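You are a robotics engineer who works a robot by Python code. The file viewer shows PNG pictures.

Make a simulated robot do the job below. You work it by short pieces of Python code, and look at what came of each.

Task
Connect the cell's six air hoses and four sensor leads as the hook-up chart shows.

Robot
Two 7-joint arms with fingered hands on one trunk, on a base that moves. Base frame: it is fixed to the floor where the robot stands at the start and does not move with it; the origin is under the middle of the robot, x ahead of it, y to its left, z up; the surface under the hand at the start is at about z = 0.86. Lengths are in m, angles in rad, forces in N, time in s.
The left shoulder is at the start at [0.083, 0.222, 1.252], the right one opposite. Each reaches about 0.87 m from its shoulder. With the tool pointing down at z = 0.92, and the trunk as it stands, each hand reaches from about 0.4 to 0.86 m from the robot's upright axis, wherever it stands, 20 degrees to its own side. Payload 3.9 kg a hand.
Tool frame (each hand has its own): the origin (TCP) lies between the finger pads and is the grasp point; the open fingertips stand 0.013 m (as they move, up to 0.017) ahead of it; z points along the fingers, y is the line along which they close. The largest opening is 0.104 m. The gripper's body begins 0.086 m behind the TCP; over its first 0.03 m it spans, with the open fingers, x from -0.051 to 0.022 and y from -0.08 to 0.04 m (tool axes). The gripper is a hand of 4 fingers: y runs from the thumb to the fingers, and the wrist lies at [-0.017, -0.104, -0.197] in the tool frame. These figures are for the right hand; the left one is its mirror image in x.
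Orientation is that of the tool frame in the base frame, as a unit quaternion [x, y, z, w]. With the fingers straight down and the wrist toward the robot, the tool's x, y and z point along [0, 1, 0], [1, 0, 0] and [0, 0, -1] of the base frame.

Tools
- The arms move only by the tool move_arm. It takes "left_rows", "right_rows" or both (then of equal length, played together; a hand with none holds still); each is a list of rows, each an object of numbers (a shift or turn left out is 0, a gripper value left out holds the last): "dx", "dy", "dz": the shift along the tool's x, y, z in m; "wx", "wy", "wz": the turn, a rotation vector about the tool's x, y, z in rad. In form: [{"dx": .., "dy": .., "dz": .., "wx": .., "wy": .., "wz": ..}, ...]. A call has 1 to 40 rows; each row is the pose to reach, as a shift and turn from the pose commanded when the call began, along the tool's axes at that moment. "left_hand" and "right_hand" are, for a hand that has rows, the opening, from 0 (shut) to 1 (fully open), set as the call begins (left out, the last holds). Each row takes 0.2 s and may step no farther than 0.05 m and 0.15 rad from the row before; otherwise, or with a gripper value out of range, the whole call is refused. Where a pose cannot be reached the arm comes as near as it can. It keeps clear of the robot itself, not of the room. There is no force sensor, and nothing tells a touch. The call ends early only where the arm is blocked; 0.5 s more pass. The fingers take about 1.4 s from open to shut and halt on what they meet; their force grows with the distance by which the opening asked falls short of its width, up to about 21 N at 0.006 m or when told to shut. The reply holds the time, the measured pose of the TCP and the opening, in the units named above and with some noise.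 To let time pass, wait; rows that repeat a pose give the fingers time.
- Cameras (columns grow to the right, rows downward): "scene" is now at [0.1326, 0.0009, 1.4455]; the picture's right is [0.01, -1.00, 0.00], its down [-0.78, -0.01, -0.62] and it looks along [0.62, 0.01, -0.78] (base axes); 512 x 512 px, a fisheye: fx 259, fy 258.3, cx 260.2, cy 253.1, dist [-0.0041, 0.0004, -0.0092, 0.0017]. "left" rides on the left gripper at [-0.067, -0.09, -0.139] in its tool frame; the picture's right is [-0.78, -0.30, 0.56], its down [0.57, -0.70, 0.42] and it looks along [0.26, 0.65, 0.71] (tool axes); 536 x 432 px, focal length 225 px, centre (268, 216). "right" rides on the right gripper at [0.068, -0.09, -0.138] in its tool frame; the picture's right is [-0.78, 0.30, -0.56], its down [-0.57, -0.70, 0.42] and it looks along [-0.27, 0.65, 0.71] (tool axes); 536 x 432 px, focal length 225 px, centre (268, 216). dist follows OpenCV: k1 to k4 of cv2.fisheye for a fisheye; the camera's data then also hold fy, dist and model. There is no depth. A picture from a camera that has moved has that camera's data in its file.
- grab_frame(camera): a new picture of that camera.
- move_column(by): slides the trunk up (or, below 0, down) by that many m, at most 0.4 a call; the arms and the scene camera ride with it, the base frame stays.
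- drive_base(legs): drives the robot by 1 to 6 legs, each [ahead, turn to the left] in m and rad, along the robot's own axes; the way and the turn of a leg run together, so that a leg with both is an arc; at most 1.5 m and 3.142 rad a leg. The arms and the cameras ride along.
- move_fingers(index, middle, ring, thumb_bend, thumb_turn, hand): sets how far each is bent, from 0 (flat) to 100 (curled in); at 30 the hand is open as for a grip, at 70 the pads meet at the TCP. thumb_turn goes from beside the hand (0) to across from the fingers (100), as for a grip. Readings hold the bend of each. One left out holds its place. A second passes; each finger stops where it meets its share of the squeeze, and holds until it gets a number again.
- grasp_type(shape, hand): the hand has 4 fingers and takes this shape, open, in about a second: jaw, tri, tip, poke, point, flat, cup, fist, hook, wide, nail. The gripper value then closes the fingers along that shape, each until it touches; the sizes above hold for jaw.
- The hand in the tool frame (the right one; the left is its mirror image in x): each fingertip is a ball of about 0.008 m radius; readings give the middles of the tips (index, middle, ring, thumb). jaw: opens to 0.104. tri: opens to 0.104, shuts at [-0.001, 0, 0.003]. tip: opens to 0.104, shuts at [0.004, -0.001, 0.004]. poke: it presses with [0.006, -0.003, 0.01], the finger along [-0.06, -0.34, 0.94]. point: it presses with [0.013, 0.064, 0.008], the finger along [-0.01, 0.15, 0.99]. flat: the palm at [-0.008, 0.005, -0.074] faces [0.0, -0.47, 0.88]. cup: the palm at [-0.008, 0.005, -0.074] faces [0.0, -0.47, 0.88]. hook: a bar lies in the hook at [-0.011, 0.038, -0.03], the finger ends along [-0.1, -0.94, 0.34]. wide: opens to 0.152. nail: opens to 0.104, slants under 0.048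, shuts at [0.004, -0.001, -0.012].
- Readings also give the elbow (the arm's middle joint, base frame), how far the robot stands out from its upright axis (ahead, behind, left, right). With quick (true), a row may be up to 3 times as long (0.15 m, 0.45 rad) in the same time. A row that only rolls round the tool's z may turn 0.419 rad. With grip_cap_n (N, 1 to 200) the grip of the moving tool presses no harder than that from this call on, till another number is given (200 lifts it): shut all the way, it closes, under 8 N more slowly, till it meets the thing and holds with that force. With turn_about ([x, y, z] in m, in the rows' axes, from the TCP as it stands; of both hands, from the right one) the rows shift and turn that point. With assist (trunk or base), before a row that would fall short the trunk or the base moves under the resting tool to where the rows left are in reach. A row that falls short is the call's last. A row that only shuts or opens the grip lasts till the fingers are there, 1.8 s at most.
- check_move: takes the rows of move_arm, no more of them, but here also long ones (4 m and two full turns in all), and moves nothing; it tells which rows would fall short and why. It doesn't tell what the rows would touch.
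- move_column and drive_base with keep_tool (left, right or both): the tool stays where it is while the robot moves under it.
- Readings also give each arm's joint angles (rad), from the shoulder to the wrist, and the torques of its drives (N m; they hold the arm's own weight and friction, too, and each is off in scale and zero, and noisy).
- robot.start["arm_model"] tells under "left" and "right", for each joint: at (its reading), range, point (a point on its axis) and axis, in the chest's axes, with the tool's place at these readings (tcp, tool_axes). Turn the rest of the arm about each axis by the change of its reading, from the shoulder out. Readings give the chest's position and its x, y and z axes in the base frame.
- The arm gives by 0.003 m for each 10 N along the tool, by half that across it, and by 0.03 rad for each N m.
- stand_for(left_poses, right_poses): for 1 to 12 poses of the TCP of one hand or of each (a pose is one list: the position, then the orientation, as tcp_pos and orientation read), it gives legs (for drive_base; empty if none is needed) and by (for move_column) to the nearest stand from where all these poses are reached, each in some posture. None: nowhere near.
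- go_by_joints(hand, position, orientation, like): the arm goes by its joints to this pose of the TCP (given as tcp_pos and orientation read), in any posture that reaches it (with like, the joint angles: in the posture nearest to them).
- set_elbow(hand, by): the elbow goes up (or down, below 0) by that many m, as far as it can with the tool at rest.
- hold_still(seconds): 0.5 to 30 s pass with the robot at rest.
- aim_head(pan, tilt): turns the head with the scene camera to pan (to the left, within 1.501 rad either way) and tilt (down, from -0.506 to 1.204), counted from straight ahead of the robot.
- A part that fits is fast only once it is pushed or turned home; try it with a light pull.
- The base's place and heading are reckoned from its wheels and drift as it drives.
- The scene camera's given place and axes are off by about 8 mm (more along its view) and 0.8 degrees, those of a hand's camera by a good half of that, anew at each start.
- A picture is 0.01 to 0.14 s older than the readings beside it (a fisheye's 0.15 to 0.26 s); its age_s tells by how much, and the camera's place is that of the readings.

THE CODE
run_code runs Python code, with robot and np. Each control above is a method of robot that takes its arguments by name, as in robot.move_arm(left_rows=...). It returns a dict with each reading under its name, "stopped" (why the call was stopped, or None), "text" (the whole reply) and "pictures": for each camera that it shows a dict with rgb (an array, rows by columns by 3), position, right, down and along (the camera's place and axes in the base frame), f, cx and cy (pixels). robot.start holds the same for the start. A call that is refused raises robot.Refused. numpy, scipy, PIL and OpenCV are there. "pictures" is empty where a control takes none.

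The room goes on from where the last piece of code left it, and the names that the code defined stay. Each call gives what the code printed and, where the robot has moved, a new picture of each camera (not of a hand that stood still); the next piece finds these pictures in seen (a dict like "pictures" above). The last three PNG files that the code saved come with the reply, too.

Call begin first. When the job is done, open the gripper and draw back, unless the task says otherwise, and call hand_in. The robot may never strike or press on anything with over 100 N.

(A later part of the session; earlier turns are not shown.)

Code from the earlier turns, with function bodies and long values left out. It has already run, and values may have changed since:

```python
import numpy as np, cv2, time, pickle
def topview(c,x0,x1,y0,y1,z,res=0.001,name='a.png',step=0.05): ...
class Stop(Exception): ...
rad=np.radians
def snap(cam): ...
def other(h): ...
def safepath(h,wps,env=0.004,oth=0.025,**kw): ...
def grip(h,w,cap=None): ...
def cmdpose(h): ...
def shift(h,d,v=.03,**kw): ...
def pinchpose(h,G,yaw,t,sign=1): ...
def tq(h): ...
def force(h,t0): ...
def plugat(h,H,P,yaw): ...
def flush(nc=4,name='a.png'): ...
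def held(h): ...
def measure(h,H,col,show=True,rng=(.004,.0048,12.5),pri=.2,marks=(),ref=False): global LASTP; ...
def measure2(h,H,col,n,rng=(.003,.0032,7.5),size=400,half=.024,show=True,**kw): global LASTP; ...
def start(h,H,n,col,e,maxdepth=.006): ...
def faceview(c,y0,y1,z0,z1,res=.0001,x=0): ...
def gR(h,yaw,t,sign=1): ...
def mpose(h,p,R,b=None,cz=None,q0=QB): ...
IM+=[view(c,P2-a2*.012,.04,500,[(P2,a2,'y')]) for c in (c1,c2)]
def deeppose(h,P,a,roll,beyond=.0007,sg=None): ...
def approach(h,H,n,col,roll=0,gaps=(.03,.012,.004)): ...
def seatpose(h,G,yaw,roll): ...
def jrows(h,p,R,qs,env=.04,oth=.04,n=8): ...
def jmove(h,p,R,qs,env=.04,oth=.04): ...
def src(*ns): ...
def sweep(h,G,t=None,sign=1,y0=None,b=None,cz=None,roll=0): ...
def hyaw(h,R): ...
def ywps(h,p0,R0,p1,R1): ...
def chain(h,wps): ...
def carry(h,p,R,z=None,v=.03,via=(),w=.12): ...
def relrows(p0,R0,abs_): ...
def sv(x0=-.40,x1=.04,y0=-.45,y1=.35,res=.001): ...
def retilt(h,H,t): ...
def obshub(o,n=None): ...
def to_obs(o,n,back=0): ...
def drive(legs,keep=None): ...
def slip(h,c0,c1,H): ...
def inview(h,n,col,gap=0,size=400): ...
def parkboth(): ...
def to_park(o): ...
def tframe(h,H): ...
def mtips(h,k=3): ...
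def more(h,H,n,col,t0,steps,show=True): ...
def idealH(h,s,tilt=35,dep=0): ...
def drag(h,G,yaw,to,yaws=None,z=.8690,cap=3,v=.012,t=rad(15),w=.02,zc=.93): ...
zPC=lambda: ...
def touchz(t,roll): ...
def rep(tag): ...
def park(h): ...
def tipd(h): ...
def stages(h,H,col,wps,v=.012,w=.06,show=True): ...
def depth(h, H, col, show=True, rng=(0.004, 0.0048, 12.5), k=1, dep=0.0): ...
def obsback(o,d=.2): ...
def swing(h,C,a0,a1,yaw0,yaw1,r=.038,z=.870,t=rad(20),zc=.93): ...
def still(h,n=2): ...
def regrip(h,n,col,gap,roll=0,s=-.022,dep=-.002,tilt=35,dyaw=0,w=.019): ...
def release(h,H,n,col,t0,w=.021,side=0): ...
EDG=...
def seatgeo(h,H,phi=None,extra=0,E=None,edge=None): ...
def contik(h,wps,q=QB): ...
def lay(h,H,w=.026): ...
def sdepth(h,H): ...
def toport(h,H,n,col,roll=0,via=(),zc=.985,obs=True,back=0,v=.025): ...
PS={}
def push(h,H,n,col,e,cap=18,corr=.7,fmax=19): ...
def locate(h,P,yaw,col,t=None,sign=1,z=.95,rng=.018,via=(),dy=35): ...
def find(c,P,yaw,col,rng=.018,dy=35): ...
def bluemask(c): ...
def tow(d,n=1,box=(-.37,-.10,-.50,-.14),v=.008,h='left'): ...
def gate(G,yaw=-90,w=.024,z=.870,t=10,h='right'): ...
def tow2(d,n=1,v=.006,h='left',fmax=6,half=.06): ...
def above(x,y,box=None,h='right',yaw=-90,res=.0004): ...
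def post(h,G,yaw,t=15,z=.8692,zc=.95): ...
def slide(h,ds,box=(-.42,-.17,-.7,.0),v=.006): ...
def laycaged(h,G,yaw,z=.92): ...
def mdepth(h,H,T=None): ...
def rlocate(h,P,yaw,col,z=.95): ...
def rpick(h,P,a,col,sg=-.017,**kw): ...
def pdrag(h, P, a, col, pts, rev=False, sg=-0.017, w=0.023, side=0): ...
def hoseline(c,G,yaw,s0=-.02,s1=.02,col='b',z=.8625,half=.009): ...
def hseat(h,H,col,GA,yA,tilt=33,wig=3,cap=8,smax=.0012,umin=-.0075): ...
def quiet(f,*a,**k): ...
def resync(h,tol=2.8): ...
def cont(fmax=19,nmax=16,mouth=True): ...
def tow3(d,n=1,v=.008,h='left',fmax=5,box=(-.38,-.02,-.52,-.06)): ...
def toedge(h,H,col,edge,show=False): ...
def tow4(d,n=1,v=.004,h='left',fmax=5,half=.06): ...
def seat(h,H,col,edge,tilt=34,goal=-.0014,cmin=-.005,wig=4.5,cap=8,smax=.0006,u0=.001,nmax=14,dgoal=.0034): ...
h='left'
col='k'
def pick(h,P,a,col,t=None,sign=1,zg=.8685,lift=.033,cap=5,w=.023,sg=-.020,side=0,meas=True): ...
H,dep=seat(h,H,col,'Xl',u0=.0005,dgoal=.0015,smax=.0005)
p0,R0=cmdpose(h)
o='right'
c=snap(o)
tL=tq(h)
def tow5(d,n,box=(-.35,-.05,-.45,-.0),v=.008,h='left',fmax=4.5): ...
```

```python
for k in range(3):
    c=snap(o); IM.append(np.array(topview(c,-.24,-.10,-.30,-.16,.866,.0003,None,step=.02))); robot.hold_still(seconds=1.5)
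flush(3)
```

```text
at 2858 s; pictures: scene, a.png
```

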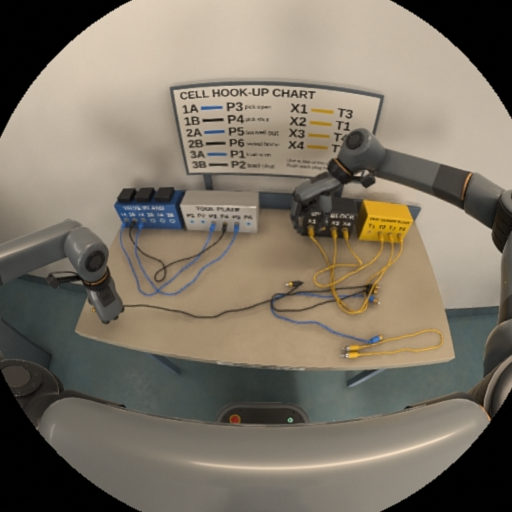

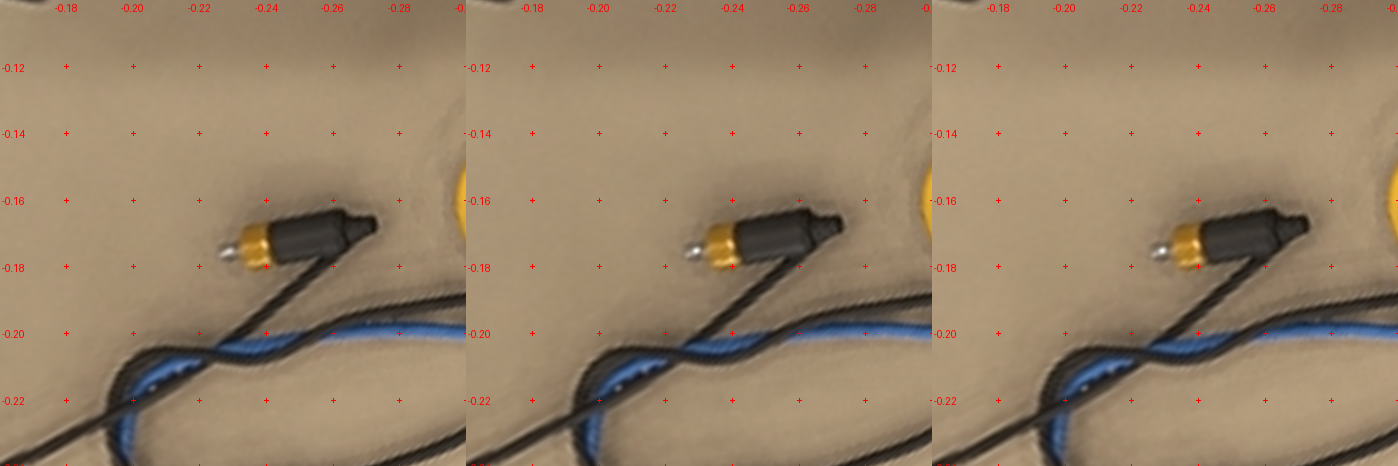

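```python
print(h,col,cmdpose('left')[0],cmdpose('right')[0],tipd(h),held(h))
sv(-.40,.04,-.55,.35)
IM.append(np.array(topview(snap('right'),-.33,-.08,-.36,-.08,.866,.0005,None)))
import inspect
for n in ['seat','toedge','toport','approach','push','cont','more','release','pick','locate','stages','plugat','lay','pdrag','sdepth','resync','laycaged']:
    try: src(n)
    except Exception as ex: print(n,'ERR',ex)
flush()
```

```text
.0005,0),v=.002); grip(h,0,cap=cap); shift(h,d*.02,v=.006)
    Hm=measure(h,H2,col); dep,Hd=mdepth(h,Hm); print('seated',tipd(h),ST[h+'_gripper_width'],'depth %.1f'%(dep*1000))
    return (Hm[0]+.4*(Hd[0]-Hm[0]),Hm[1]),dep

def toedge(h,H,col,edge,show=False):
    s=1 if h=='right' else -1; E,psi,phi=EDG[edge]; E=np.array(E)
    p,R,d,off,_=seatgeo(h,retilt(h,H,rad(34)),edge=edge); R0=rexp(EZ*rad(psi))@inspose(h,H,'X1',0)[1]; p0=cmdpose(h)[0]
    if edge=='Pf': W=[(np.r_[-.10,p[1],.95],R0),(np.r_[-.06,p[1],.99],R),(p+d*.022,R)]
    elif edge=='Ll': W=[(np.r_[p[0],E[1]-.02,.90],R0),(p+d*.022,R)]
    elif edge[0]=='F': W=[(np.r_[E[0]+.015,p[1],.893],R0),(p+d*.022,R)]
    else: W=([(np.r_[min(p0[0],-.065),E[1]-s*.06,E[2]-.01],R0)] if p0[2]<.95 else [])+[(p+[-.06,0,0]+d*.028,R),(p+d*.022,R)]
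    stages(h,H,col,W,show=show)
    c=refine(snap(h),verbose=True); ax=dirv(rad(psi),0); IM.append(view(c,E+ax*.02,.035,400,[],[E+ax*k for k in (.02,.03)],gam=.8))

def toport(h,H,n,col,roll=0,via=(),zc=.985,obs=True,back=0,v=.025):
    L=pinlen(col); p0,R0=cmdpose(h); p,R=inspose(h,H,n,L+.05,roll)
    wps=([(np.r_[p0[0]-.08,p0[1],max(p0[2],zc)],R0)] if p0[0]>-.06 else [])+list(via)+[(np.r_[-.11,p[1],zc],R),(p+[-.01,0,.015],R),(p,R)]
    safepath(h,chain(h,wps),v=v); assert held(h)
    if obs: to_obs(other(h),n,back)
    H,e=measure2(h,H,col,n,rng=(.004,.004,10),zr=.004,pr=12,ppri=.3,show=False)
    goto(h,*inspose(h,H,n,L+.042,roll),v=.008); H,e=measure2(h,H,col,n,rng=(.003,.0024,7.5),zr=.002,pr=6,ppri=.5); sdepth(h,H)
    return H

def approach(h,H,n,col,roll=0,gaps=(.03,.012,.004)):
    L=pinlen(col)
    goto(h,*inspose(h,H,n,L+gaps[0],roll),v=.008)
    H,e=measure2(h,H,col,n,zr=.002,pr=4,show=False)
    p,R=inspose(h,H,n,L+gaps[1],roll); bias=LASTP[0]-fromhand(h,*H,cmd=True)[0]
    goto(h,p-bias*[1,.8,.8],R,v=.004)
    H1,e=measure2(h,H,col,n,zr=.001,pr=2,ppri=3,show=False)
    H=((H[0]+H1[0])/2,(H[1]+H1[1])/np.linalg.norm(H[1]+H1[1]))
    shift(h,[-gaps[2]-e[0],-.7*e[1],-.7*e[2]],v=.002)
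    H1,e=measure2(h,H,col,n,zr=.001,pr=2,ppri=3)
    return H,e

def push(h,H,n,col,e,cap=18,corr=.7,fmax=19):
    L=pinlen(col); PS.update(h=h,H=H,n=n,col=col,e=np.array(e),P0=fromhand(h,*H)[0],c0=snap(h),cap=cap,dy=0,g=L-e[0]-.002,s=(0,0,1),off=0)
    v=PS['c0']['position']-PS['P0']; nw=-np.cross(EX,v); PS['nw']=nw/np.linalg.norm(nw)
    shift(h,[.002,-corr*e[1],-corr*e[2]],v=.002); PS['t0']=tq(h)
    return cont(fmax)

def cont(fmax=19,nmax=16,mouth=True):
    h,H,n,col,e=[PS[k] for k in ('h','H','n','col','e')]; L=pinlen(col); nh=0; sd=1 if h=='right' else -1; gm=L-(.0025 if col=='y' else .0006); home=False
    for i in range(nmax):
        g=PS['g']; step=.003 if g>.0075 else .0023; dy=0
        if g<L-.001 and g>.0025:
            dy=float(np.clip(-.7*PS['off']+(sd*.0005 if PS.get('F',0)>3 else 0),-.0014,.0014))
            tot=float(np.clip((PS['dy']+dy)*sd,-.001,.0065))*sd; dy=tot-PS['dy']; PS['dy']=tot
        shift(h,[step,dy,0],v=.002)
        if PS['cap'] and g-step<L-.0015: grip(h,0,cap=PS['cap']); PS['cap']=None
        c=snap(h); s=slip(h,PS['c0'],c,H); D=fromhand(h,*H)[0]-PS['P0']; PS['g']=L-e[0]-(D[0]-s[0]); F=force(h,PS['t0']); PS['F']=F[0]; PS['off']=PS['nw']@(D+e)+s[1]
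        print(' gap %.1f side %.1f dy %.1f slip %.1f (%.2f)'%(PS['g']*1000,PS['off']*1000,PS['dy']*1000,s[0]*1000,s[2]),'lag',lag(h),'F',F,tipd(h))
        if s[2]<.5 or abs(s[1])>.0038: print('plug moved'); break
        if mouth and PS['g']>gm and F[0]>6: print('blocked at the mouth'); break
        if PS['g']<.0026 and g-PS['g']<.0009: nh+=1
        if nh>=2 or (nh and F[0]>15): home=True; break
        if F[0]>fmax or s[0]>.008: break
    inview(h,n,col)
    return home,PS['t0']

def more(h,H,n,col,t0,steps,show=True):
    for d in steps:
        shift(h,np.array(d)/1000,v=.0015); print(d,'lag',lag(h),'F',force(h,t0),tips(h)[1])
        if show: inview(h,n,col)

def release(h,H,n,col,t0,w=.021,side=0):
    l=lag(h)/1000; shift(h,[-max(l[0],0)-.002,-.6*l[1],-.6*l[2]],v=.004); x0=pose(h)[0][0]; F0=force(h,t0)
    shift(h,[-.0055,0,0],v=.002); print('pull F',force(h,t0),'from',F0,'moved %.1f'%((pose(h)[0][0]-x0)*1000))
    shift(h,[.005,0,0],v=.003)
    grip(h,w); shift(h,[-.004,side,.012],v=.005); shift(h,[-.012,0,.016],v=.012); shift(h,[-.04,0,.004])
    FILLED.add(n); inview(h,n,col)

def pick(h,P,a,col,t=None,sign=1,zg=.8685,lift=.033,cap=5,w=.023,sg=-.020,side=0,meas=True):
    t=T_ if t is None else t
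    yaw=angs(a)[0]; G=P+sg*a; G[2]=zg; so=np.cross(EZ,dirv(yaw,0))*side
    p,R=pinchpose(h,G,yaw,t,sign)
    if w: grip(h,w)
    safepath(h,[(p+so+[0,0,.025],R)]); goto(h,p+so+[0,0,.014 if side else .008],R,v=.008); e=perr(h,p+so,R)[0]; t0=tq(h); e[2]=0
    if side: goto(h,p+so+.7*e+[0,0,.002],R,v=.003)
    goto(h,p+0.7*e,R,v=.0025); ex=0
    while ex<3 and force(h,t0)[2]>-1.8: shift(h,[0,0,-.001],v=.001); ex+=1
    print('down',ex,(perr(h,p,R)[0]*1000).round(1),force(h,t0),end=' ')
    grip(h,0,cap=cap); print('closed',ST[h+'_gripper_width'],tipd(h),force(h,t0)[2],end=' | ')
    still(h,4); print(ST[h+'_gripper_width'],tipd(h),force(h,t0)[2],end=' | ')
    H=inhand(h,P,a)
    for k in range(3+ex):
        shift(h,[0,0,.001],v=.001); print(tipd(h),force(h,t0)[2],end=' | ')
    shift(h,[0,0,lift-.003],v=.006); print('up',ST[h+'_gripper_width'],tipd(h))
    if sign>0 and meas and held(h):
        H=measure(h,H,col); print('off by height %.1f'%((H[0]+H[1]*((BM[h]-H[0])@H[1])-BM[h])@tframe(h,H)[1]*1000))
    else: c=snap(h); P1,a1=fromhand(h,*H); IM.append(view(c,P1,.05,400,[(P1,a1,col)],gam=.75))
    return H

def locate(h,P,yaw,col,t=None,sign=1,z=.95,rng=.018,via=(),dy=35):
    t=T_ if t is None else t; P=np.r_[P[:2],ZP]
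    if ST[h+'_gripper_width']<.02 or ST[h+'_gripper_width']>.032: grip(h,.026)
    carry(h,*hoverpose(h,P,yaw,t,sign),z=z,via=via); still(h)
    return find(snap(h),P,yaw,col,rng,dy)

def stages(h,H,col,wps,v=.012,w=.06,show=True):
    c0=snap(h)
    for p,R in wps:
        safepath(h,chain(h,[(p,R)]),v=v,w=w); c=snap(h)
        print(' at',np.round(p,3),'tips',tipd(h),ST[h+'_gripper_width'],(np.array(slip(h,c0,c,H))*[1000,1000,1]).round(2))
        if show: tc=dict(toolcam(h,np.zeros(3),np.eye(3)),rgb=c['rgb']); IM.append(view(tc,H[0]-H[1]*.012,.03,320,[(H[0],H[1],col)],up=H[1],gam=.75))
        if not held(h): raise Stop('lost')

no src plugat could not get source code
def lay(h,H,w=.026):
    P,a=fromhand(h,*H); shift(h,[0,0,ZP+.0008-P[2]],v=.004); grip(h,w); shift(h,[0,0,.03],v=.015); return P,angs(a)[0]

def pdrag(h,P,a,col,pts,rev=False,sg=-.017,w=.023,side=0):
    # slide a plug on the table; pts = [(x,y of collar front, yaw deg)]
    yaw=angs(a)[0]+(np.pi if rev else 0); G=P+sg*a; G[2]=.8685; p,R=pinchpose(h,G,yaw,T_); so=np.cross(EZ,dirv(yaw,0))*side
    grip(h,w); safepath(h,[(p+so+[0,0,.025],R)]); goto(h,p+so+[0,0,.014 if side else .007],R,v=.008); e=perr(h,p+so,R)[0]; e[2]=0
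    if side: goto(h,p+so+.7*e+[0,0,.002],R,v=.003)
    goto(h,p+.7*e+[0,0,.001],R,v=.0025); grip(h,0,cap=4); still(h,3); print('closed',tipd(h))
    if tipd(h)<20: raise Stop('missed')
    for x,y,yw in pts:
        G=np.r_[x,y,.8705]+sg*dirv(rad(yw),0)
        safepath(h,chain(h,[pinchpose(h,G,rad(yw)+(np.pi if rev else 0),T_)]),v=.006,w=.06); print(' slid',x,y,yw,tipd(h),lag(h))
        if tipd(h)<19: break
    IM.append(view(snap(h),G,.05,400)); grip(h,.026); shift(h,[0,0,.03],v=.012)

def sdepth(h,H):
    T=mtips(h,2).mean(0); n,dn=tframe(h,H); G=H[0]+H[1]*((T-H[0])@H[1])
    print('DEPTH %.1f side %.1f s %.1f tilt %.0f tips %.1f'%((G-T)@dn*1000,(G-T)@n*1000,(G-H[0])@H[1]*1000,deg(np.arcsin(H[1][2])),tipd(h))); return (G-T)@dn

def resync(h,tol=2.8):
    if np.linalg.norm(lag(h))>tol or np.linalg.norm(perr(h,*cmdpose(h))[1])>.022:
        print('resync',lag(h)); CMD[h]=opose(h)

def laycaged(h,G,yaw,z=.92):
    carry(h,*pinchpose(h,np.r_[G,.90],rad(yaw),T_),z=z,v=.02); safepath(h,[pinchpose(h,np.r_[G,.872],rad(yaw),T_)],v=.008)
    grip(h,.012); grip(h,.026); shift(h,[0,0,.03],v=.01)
at 2858 s; pictures: a.png
```

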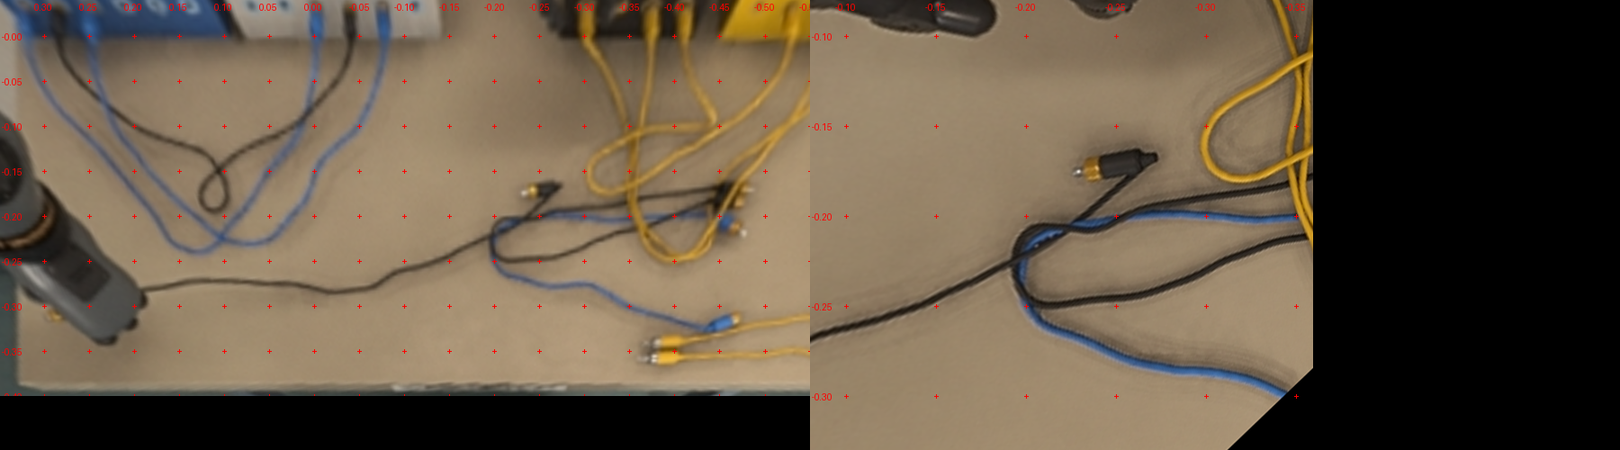

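```python
print(h,col,cmdpose('left')[0],cmdpose('right')[0],tipd(h),held(h))
try:
    gate([-0.230,-0.176],yaw=-67,w=.026)
except Stop as ex:
    print('Stop',ex)
flush()
```

```text
left k [-0.3171  0.2327  0.9126] [-0.0959 -0.269   0.9935] 26.8 True
gate [ 0.4 -0.3  0.4] [[-0.2491 -0.1848  0.8731]
 [-0.209  -0.1718  0.8736]]
at 2864 s; pictures: scene, right, a.png
```

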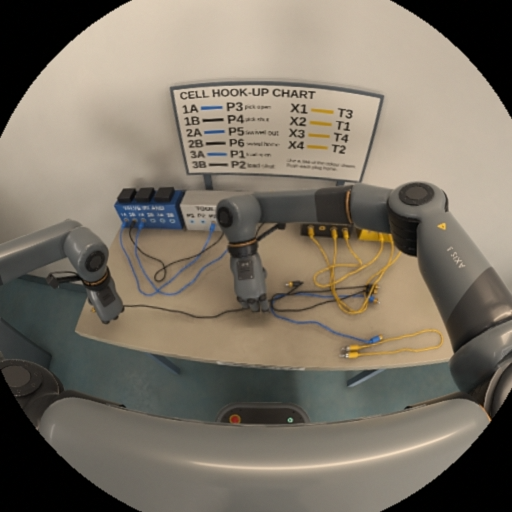

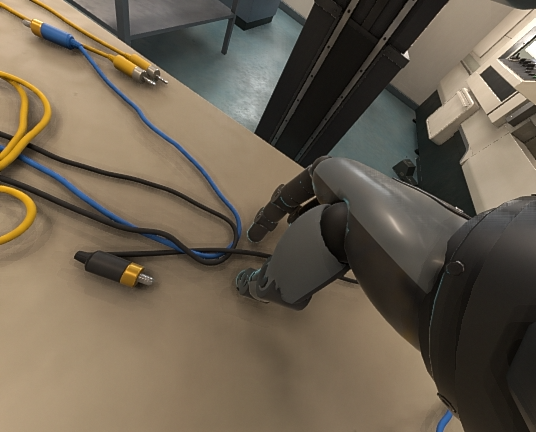

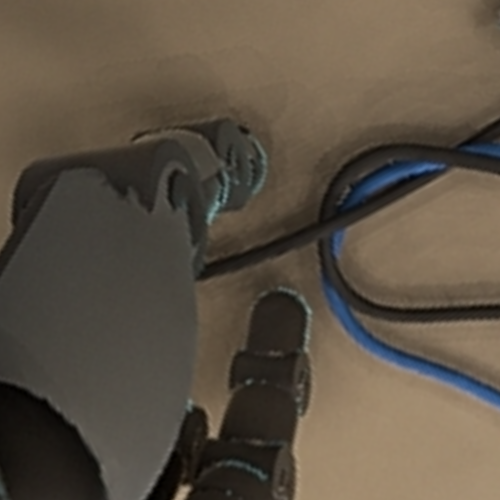

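```python
tL=tq(h)
try:
    tow4(np.array([.001,.012,.002]),4,half=.075)
except Stop as ex:
    print('Stop',ex)
flush()
```

```text
[-0.3161  0.2447  0.9146] 26.4 [-0.2  0.4 -0.4] [ 1.3  2.1 -1.1]
[-0.3151  0.2567  0.9166] 26.4 [ 0.1  0.9 -1. ] [ 0.4  3.1 -1.6]
[-0.3141  0.2687  0.9186] 26.4 [ 0.2  0.8 -1.2] [0.3 1.2 0.3]
[-0.3131  0.2807  0.9206] 26.4 [ 0.5  0.8 -0.7] [ 1.7  3.7 -0.5]
at 2870 s; pictures: scene, left, a.png
```

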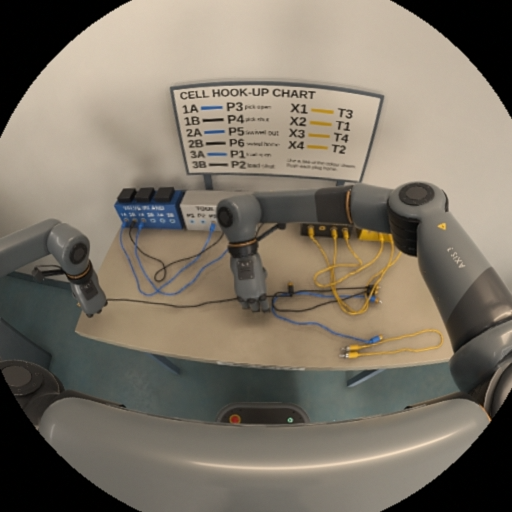

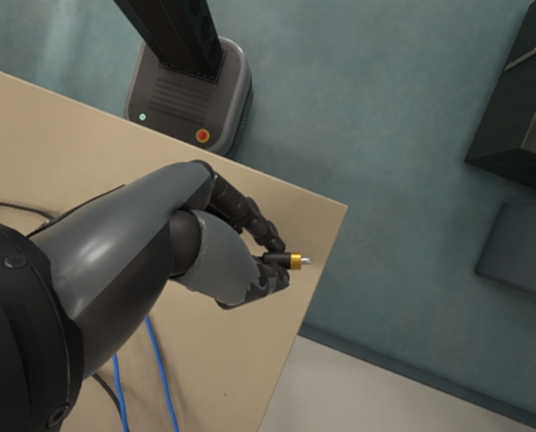

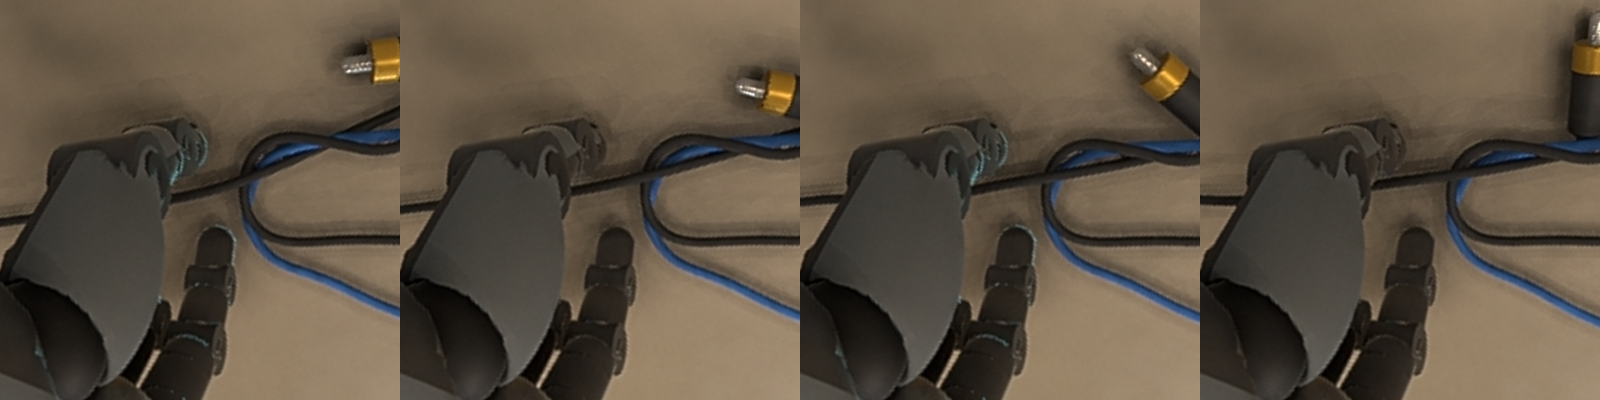

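```python
try:
    tow4(np.array([.001,.011,.002]),4,half=.085)
except Stop as ex:
    print('Stop',ex)
flush()
```

```text
[-0.3121  0.2917  0.9226] 26.4 [-0.1  1.4 -0.4] [ 1.8  3.7 -0.6]
[-0.3111  0.3027  0.9246] 26.4 [0.2 1.  1.3] [1.5 1.5 0.6]
[-0.3101  0.3137  0.9266] 26.4 [-0.   1.5  1.4] [1.8 2.3 0.1]
[-0.3091  0.3247  0.9286] 26.4 [0.4 2.3 0.2] [1.4 3.5 0.8]
at 2875 s; pictures: scene, left, a.png
```

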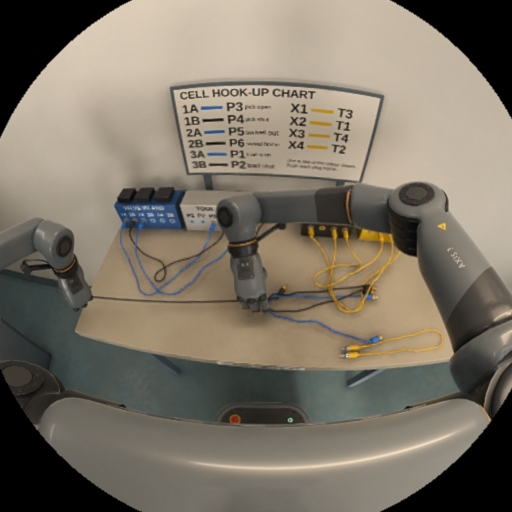

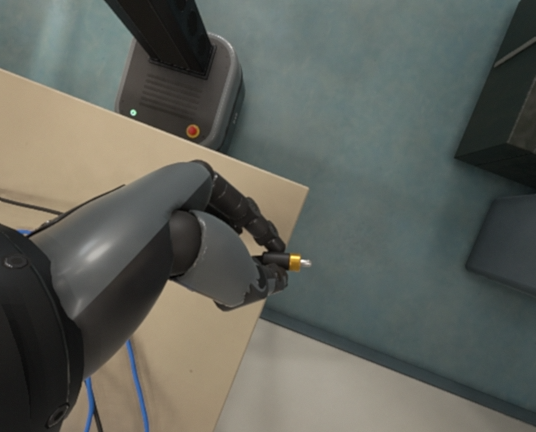

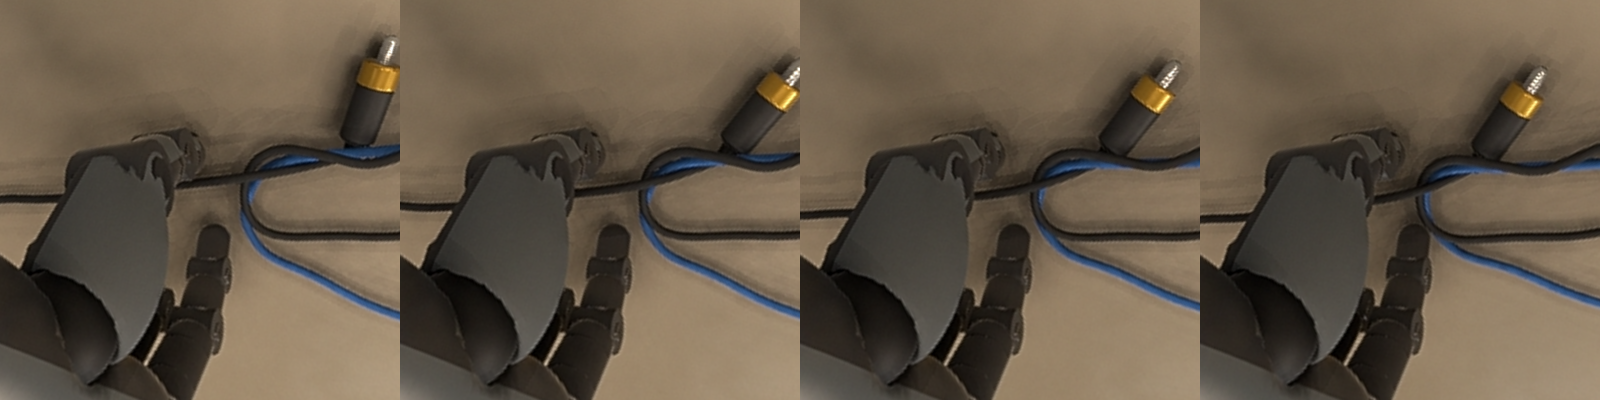

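```python
try:
    tow4(np.array([.001,.007,.001]),4,half=.07)
except Stop as ex:
    print('Stop',ex)
flush()
```

```text
[-0.3081  0.3317  0.9296] 26.4 [-0.1  2.   1.2] [1.8 2.6 0.4]
[-0.3071  0.3387  0.9306] 26.4 [0.2 2.2 1.6] [0.6 2.6 0.3]
[-0.3061  0.3457  0.9316] 26.4 [-0.2  1.9  3. ] [ 0.8  1.7 -0.1]
[-0.3051  0.3527  0.9326] 26.4 [0.2 1.5 1.8] [ 1.3  2.3 -0.5]
at 2879 s; pictures: scene, left, a.png
```

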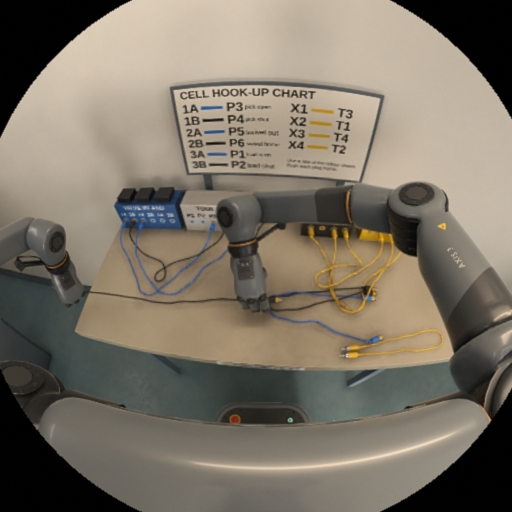

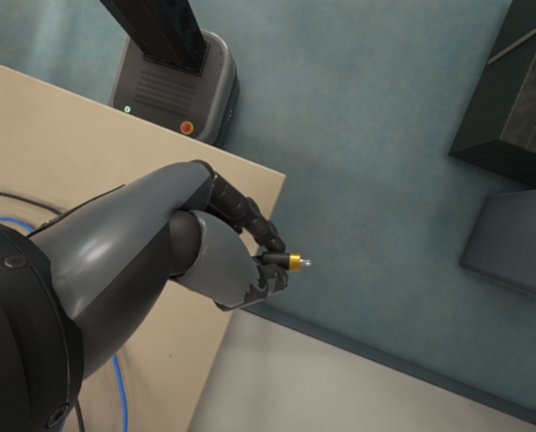

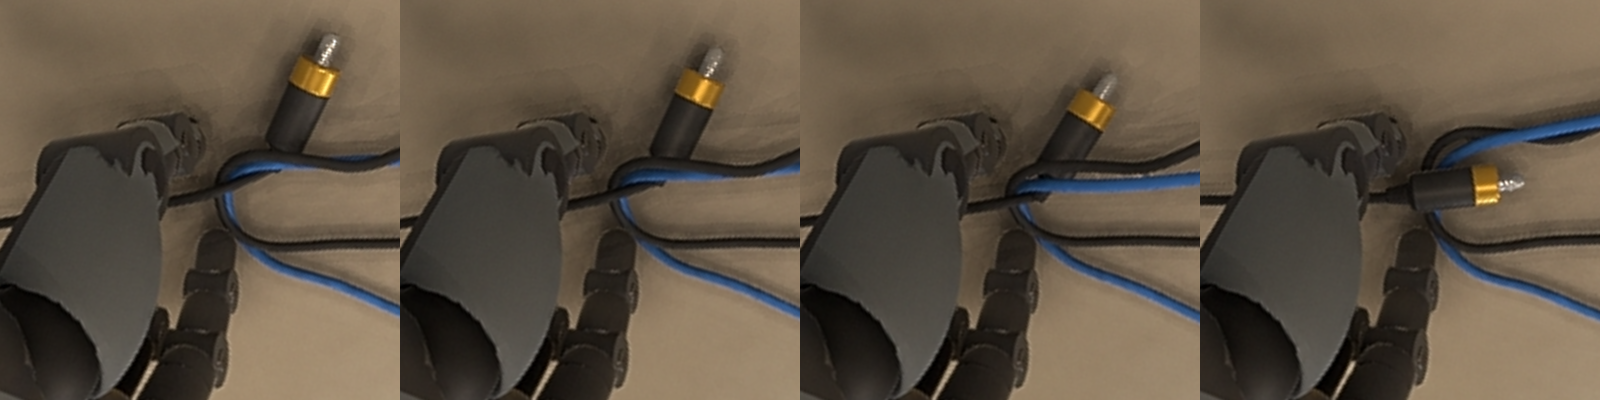

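```python
o='right'
try:
    shift(o,[0,0,.05],v=.012)
    tow4(np.array([.004,.012,.001]),3,half=.09)
    print(EDG)
    H=measure(h,H,col); print(mdepth(h,H)[0]*1000)
except Stop as ex:
    print('Stop',ex)
sv(-.40,.04,-.55,.42)
flush()
```

```text
[-0.3011  0.3647  0.9336] 26.4 [0.1 2.4 2.9] [1.1 3.2 0.7]
[-0.2971  0.3767  0.9346] 26.4 [0.1 1.7 2.7] [ 1.2  2.1 -0. ]
[-0.2931  0.3887  0.9356] 26.4 [-0.2  1.7  3. ] [2.1 1.4 1.3]
{'Pr': ([0.016, -0.1378, 0.965], 0, 38), 'Tr': ([0.016, -0.6007, 0.965], 0, 38), 'Xl': ([0.016, -0.2687, 0.965], 0, 38), 'Ll': ([-0.17, 0.3372, 0.86], 0, 38), 'Pf': ([0, 0.02, 0.965], -90, -38), 'Fl': ([-0.3835, 0.19, 0.86], 90, 33)}
edge ds -0.7 dy 0.7 dyaw -3.4 score 0.78
0.07818472170699427
at 2885 s; pictures: scene, right, left, a.png
```

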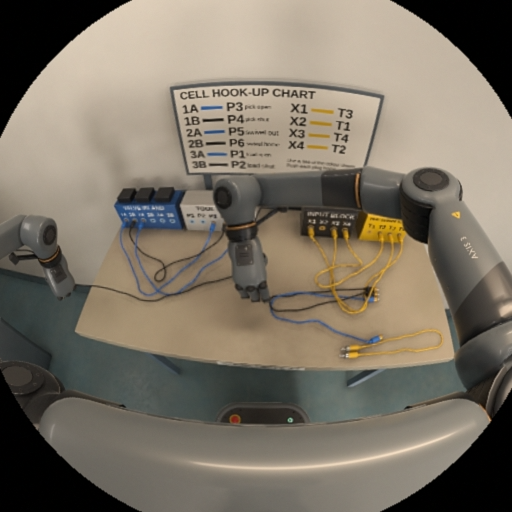

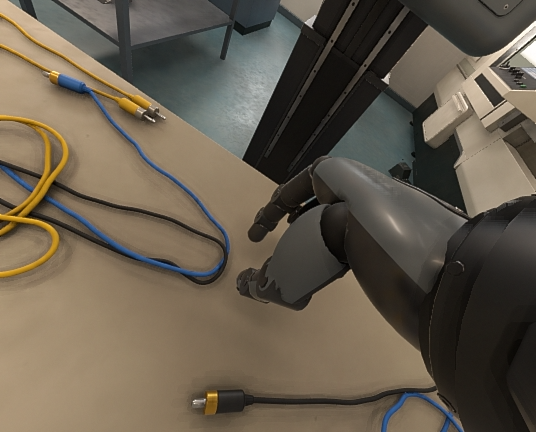

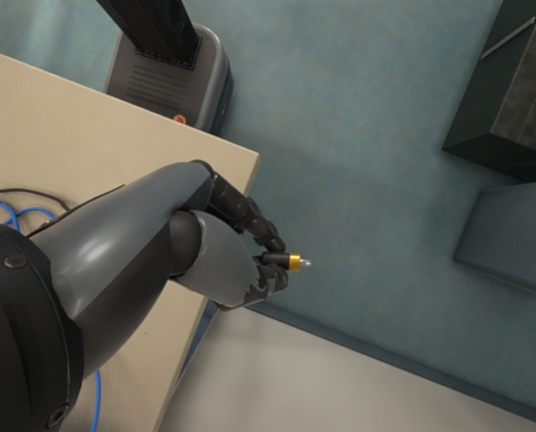

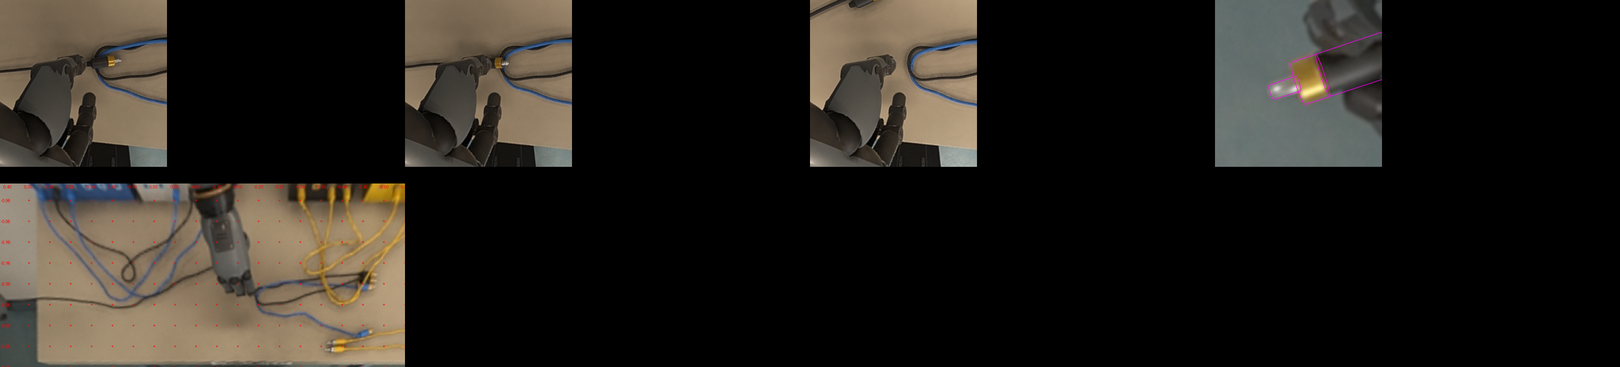

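```python
try:
    shift(o,[0,0,.06]); carry(o,*park(o),z=1.0)
    stages(h,H,col,[plugat(h,H,[-.25,.38,.95],rad(80)),plugat(h,H,[-.19,.33,.96],rad(40)),plugat(h,H,[-.15,.27,.965],rad(0))],show=False)
except Stop as ex:
    print('Stop',ex)
sv(-.40,.04,-.55,.42)
flush()
```

```text
at [-0.253  0.357  0.953] tips 26.4 0.0044 [ 0.41 -0.23  0.89]
 at [-0.207  0.315  0.963] tips 26.7 0.0041 [4.4 5.  0. ]
 at [-0.173  0.269  0.968] tips 26.7 0.0042 [ 0.2 -5.   0. ]
at 2898 s; pictures: scene, right, left, a.png
```

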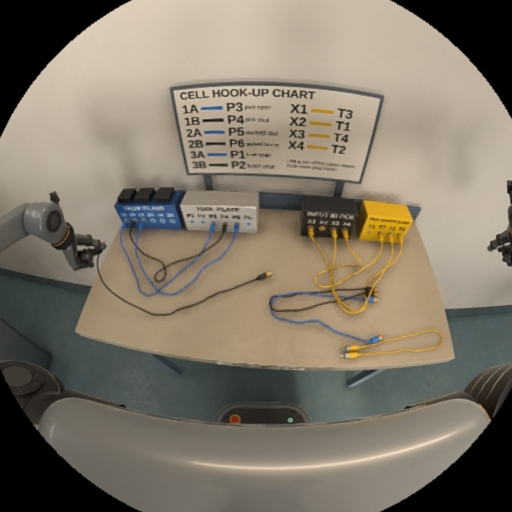

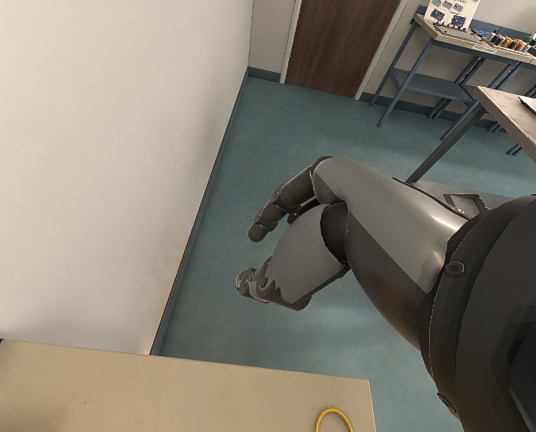

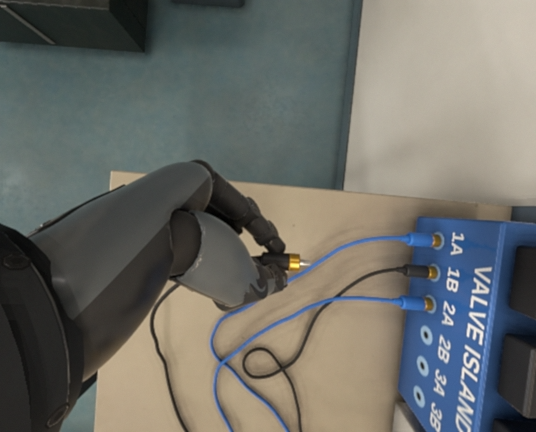

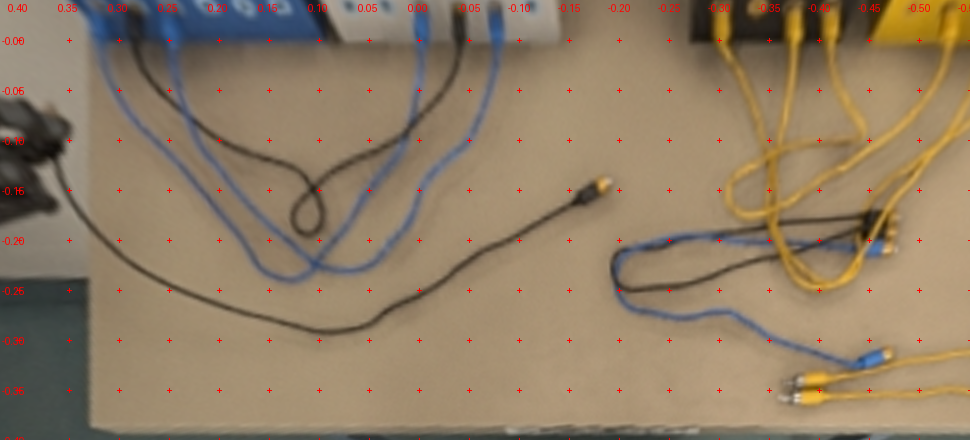

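```python
n='2B'; roll=rad(-10)
try:
    H=measure(h,H,col)
    H=toport(h,H,n,col,roll=roll,zc=.96)
    resync(h); dep=sdepth(h,H)
except Stop as ex:
    print('Stop',ex)
flush()
```

```text
edge ds -0.0 dy -1.2 dyaw 2.9 score 0.94
posture differs [-0.01  1.64 -0.56  1.89  0.6   1.19  0.25] [1.368, 1.785, -2.107, 1.955, 0.806, 1.353, 0.047]
ref 3 None [ 0.1 -0.2  0.2  0.1 -0.1 -0.7] | edge ds 0.1 dy 1.5 dyaw -3.6 score 0.78
stereo dz 1.2 dpitch 0.2  scores 0.56 0.84
   tip-port mm [-51.   -2.3   1.4] angles [-3.4  0.3] lag [1.3 1.  0.5]
ref 3 None [-0.5  0.3 -0.5  0.8  0.4 -2.2] | edge ds 0.0 dy 0.1 dyaw -0.0 score 0.78
stereo dz -0.3 dpitch 0.5  scores 0.56 0.78
   tip-port mm [-43.2  -2.8   0.3] angles [-0.6  0.5] lag [ 1.6  3.2 -0.3]
DEPTH -0.2 side 1.1 s -18.2 tilt 32 tips 26.0
resync [1.3 3.4 0.1]
DEPTH -0.2 side 1.1 s -18.2 tilt 32 tips 26.0
at 2915 s; pictures: scene, right, left, a.png
```

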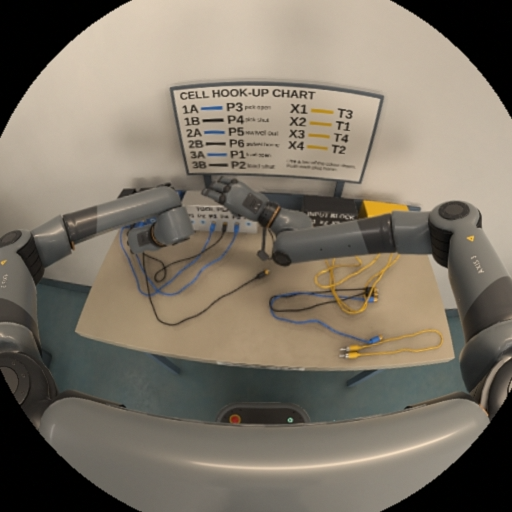

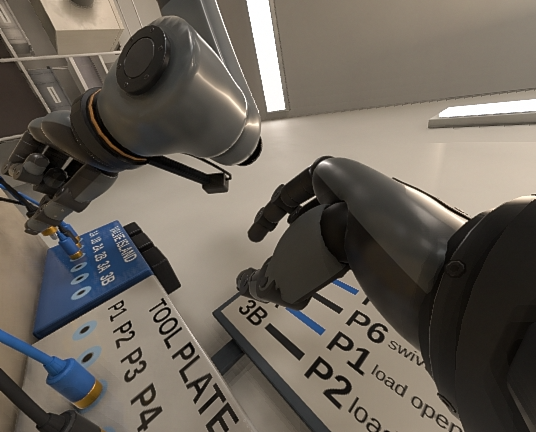

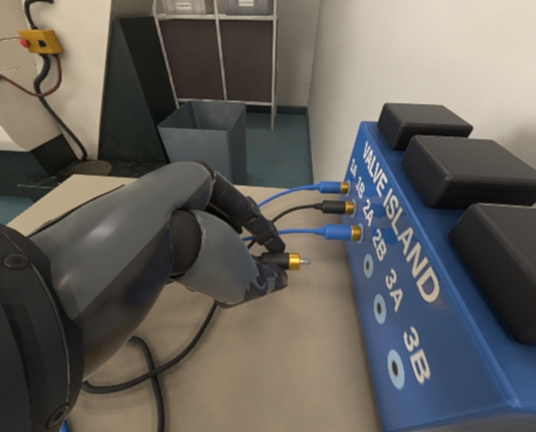

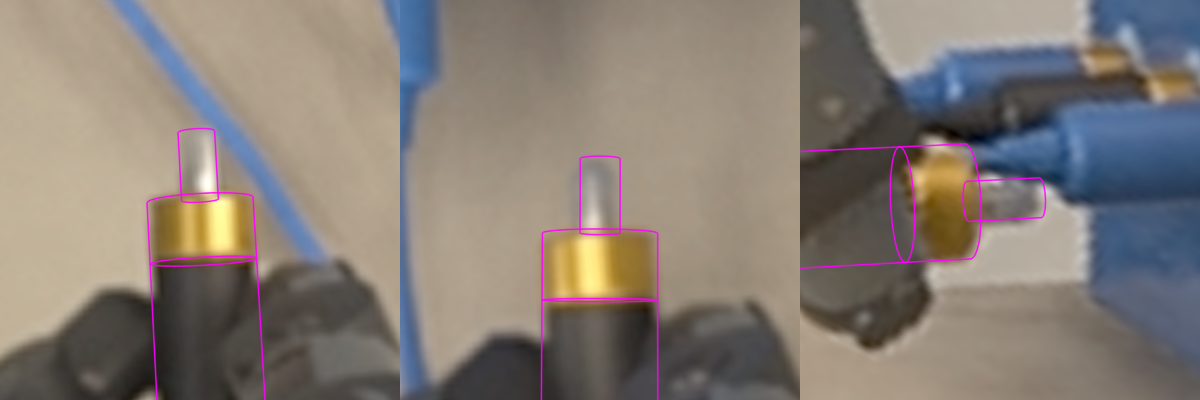

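```python
try:
    grip(h,0,cap=11)
    H,e=approach(h,H,n,col,roll=roll)
except Stop as ex:
    print('Stop',ex)
flush()
```

```text
ref 3 None [-1.5  0.6  0.1  0.8  0.9 -1. ] | edge ds -0.4 dy 0.2 dyaw 0.4 score 0.77
stereo dz -0.4 dpitch 0.6  scores 0.57 0.58
   tip-port mm [-31.5   1.3   0.5] angles [0.6 0.5] lag [ 0.2  0.6 -0.5]
ref 2 0.64 [-0.7 -0.3 -0.  -0.1  0.5 -0.1] | edge ds -0.2 dy 0.2 dyaw -0.4 score 0.74
stereo dz -0.0 dpitch 0.4  scores 0.53 0.48
   tip-port mm [-11.1   0.8  -0.5] angles [-0.2  0.2] lag [ 0.5 -1.   0.1]
no refs 0.51
edge ds -0.4 dy -0.2 dyaw 1.4 score 0.73
stereo dz -1.5 dpitch -3.9  scores 0.54 0.36
   tip-port mm [-4.2  2.8 -1.6] angles [ 4.9 -3.9] lag [-0.  -1.4 -0.8]
at 2918 s; pictures: scene, left, a.png
```

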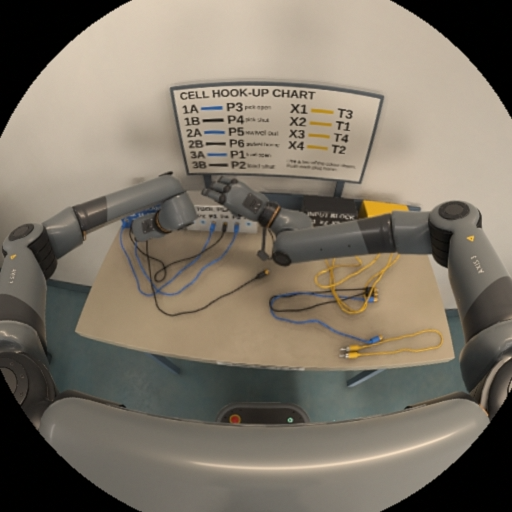

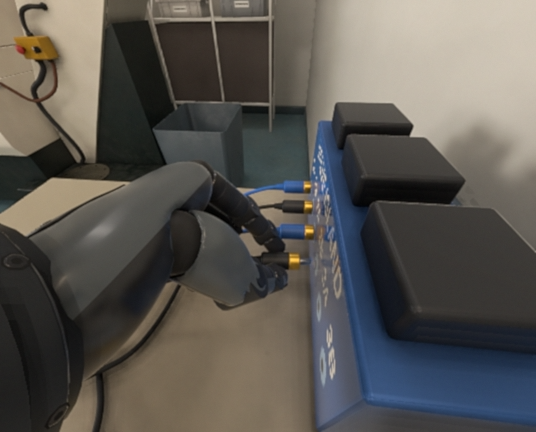

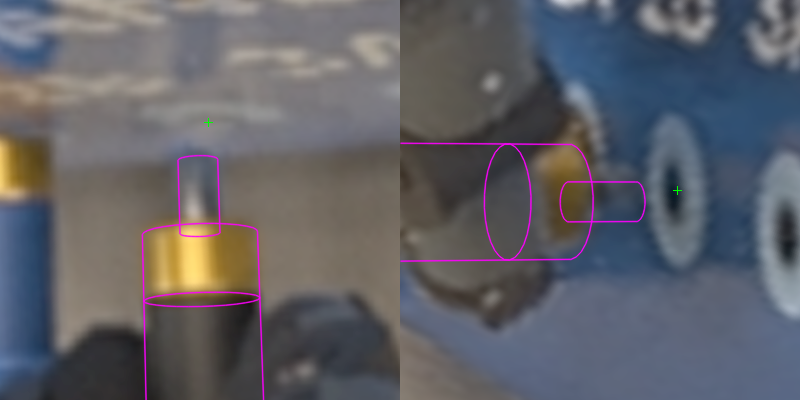

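```python
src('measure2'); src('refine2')
for k in range(2):
    H1,e1=measure2(h,H,col,n,zr=.001,pr=2,ppri=3,show=(k==0))
inview(h,n,col,gap=.012,size=500)
flush()
```

```text
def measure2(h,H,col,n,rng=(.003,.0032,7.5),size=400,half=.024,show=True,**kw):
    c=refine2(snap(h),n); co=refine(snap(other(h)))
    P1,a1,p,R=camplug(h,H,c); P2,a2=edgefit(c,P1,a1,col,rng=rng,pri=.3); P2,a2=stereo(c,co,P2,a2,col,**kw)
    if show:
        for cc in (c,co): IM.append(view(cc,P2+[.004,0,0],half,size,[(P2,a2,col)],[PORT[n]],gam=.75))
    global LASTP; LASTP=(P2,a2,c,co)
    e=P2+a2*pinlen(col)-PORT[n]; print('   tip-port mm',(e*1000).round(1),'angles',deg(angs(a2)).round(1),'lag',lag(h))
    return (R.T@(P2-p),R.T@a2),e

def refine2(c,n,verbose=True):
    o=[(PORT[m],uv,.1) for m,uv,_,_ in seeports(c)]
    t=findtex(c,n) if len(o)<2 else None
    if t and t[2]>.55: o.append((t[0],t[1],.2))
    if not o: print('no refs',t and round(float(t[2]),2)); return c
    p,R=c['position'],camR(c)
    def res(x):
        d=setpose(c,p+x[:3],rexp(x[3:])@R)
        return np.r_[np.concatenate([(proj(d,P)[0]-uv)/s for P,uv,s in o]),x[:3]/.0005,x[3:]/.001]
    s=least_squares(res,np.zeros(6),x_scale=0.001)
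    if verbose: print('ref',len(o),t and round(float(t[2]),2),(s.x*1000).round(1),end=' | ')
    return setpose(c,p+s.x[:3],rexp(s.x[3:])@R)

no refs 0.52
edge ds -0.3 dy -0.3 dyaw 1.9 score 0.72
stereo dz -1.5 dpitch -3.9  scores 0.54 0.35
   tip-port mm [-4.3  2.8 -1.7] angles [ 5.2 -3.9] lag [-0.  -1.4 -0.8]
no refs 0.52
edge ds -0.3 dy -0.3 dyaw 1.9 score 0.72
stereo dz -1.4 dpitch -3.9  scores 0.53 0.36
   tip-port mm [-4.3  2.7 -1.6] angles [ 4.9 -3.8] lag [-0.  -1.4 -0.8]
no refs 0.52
at 2918 s; pictures: a.png
```

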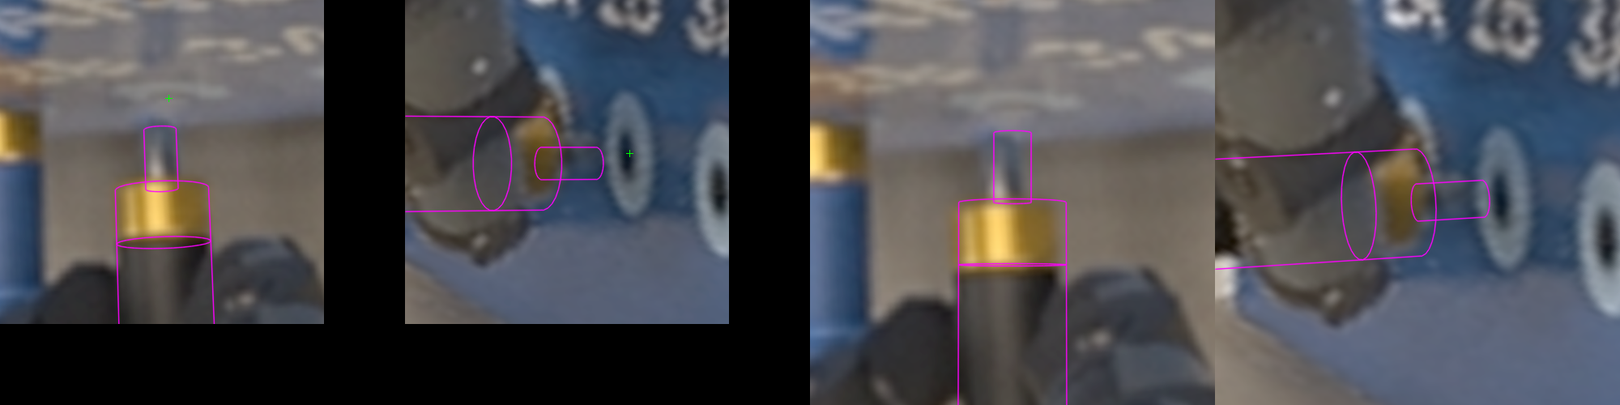

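```python
e=np.array([-.0043,.0020,.0001]); PS['F']=0
try:
    home,t0=push(h,H,n,col,e,cap=17,fmax=9)
    print(home)
except Stop as ex:
    print('Stop',ex)
flush()
```

```text
gap 8.9 side -0.2 dy 0.0 slip 0.2 (1.00) lag [ 0.4 -0.7 -0.5] F [ 0.8 -0.1  0.7] 24.7
 gap 8.9 side 0.5 dy 0.0 slip 1.2 (0.99) lag [ 2.3 -1.6 -0.7] F [ 2.7 -2.3 -0.2] 24.7
 gap 6.6 side 1.0 dy 0.0 slip 1.9 (0.99) lag [ 2.3 -2.4 -1. ] F [ 5.3 -2.5 -0.5] 23.9
 gap 6.4 side 1.5 dy -1.2 slip 2.0 (0.99) lag [ 4.4 -2.  -2.9] F [ 7.5 -2.5 -0.1] 24.3
 gap 6.2 side 0.6 dy -2.6 slip 2.2 (0.99) lag [ 6.3 -3.6 -0.5] F [ 9.6 -3.2 -0.9] 24.3
no refs 0.2
False
at 2924 s; pictures: scene, left, a.png
```

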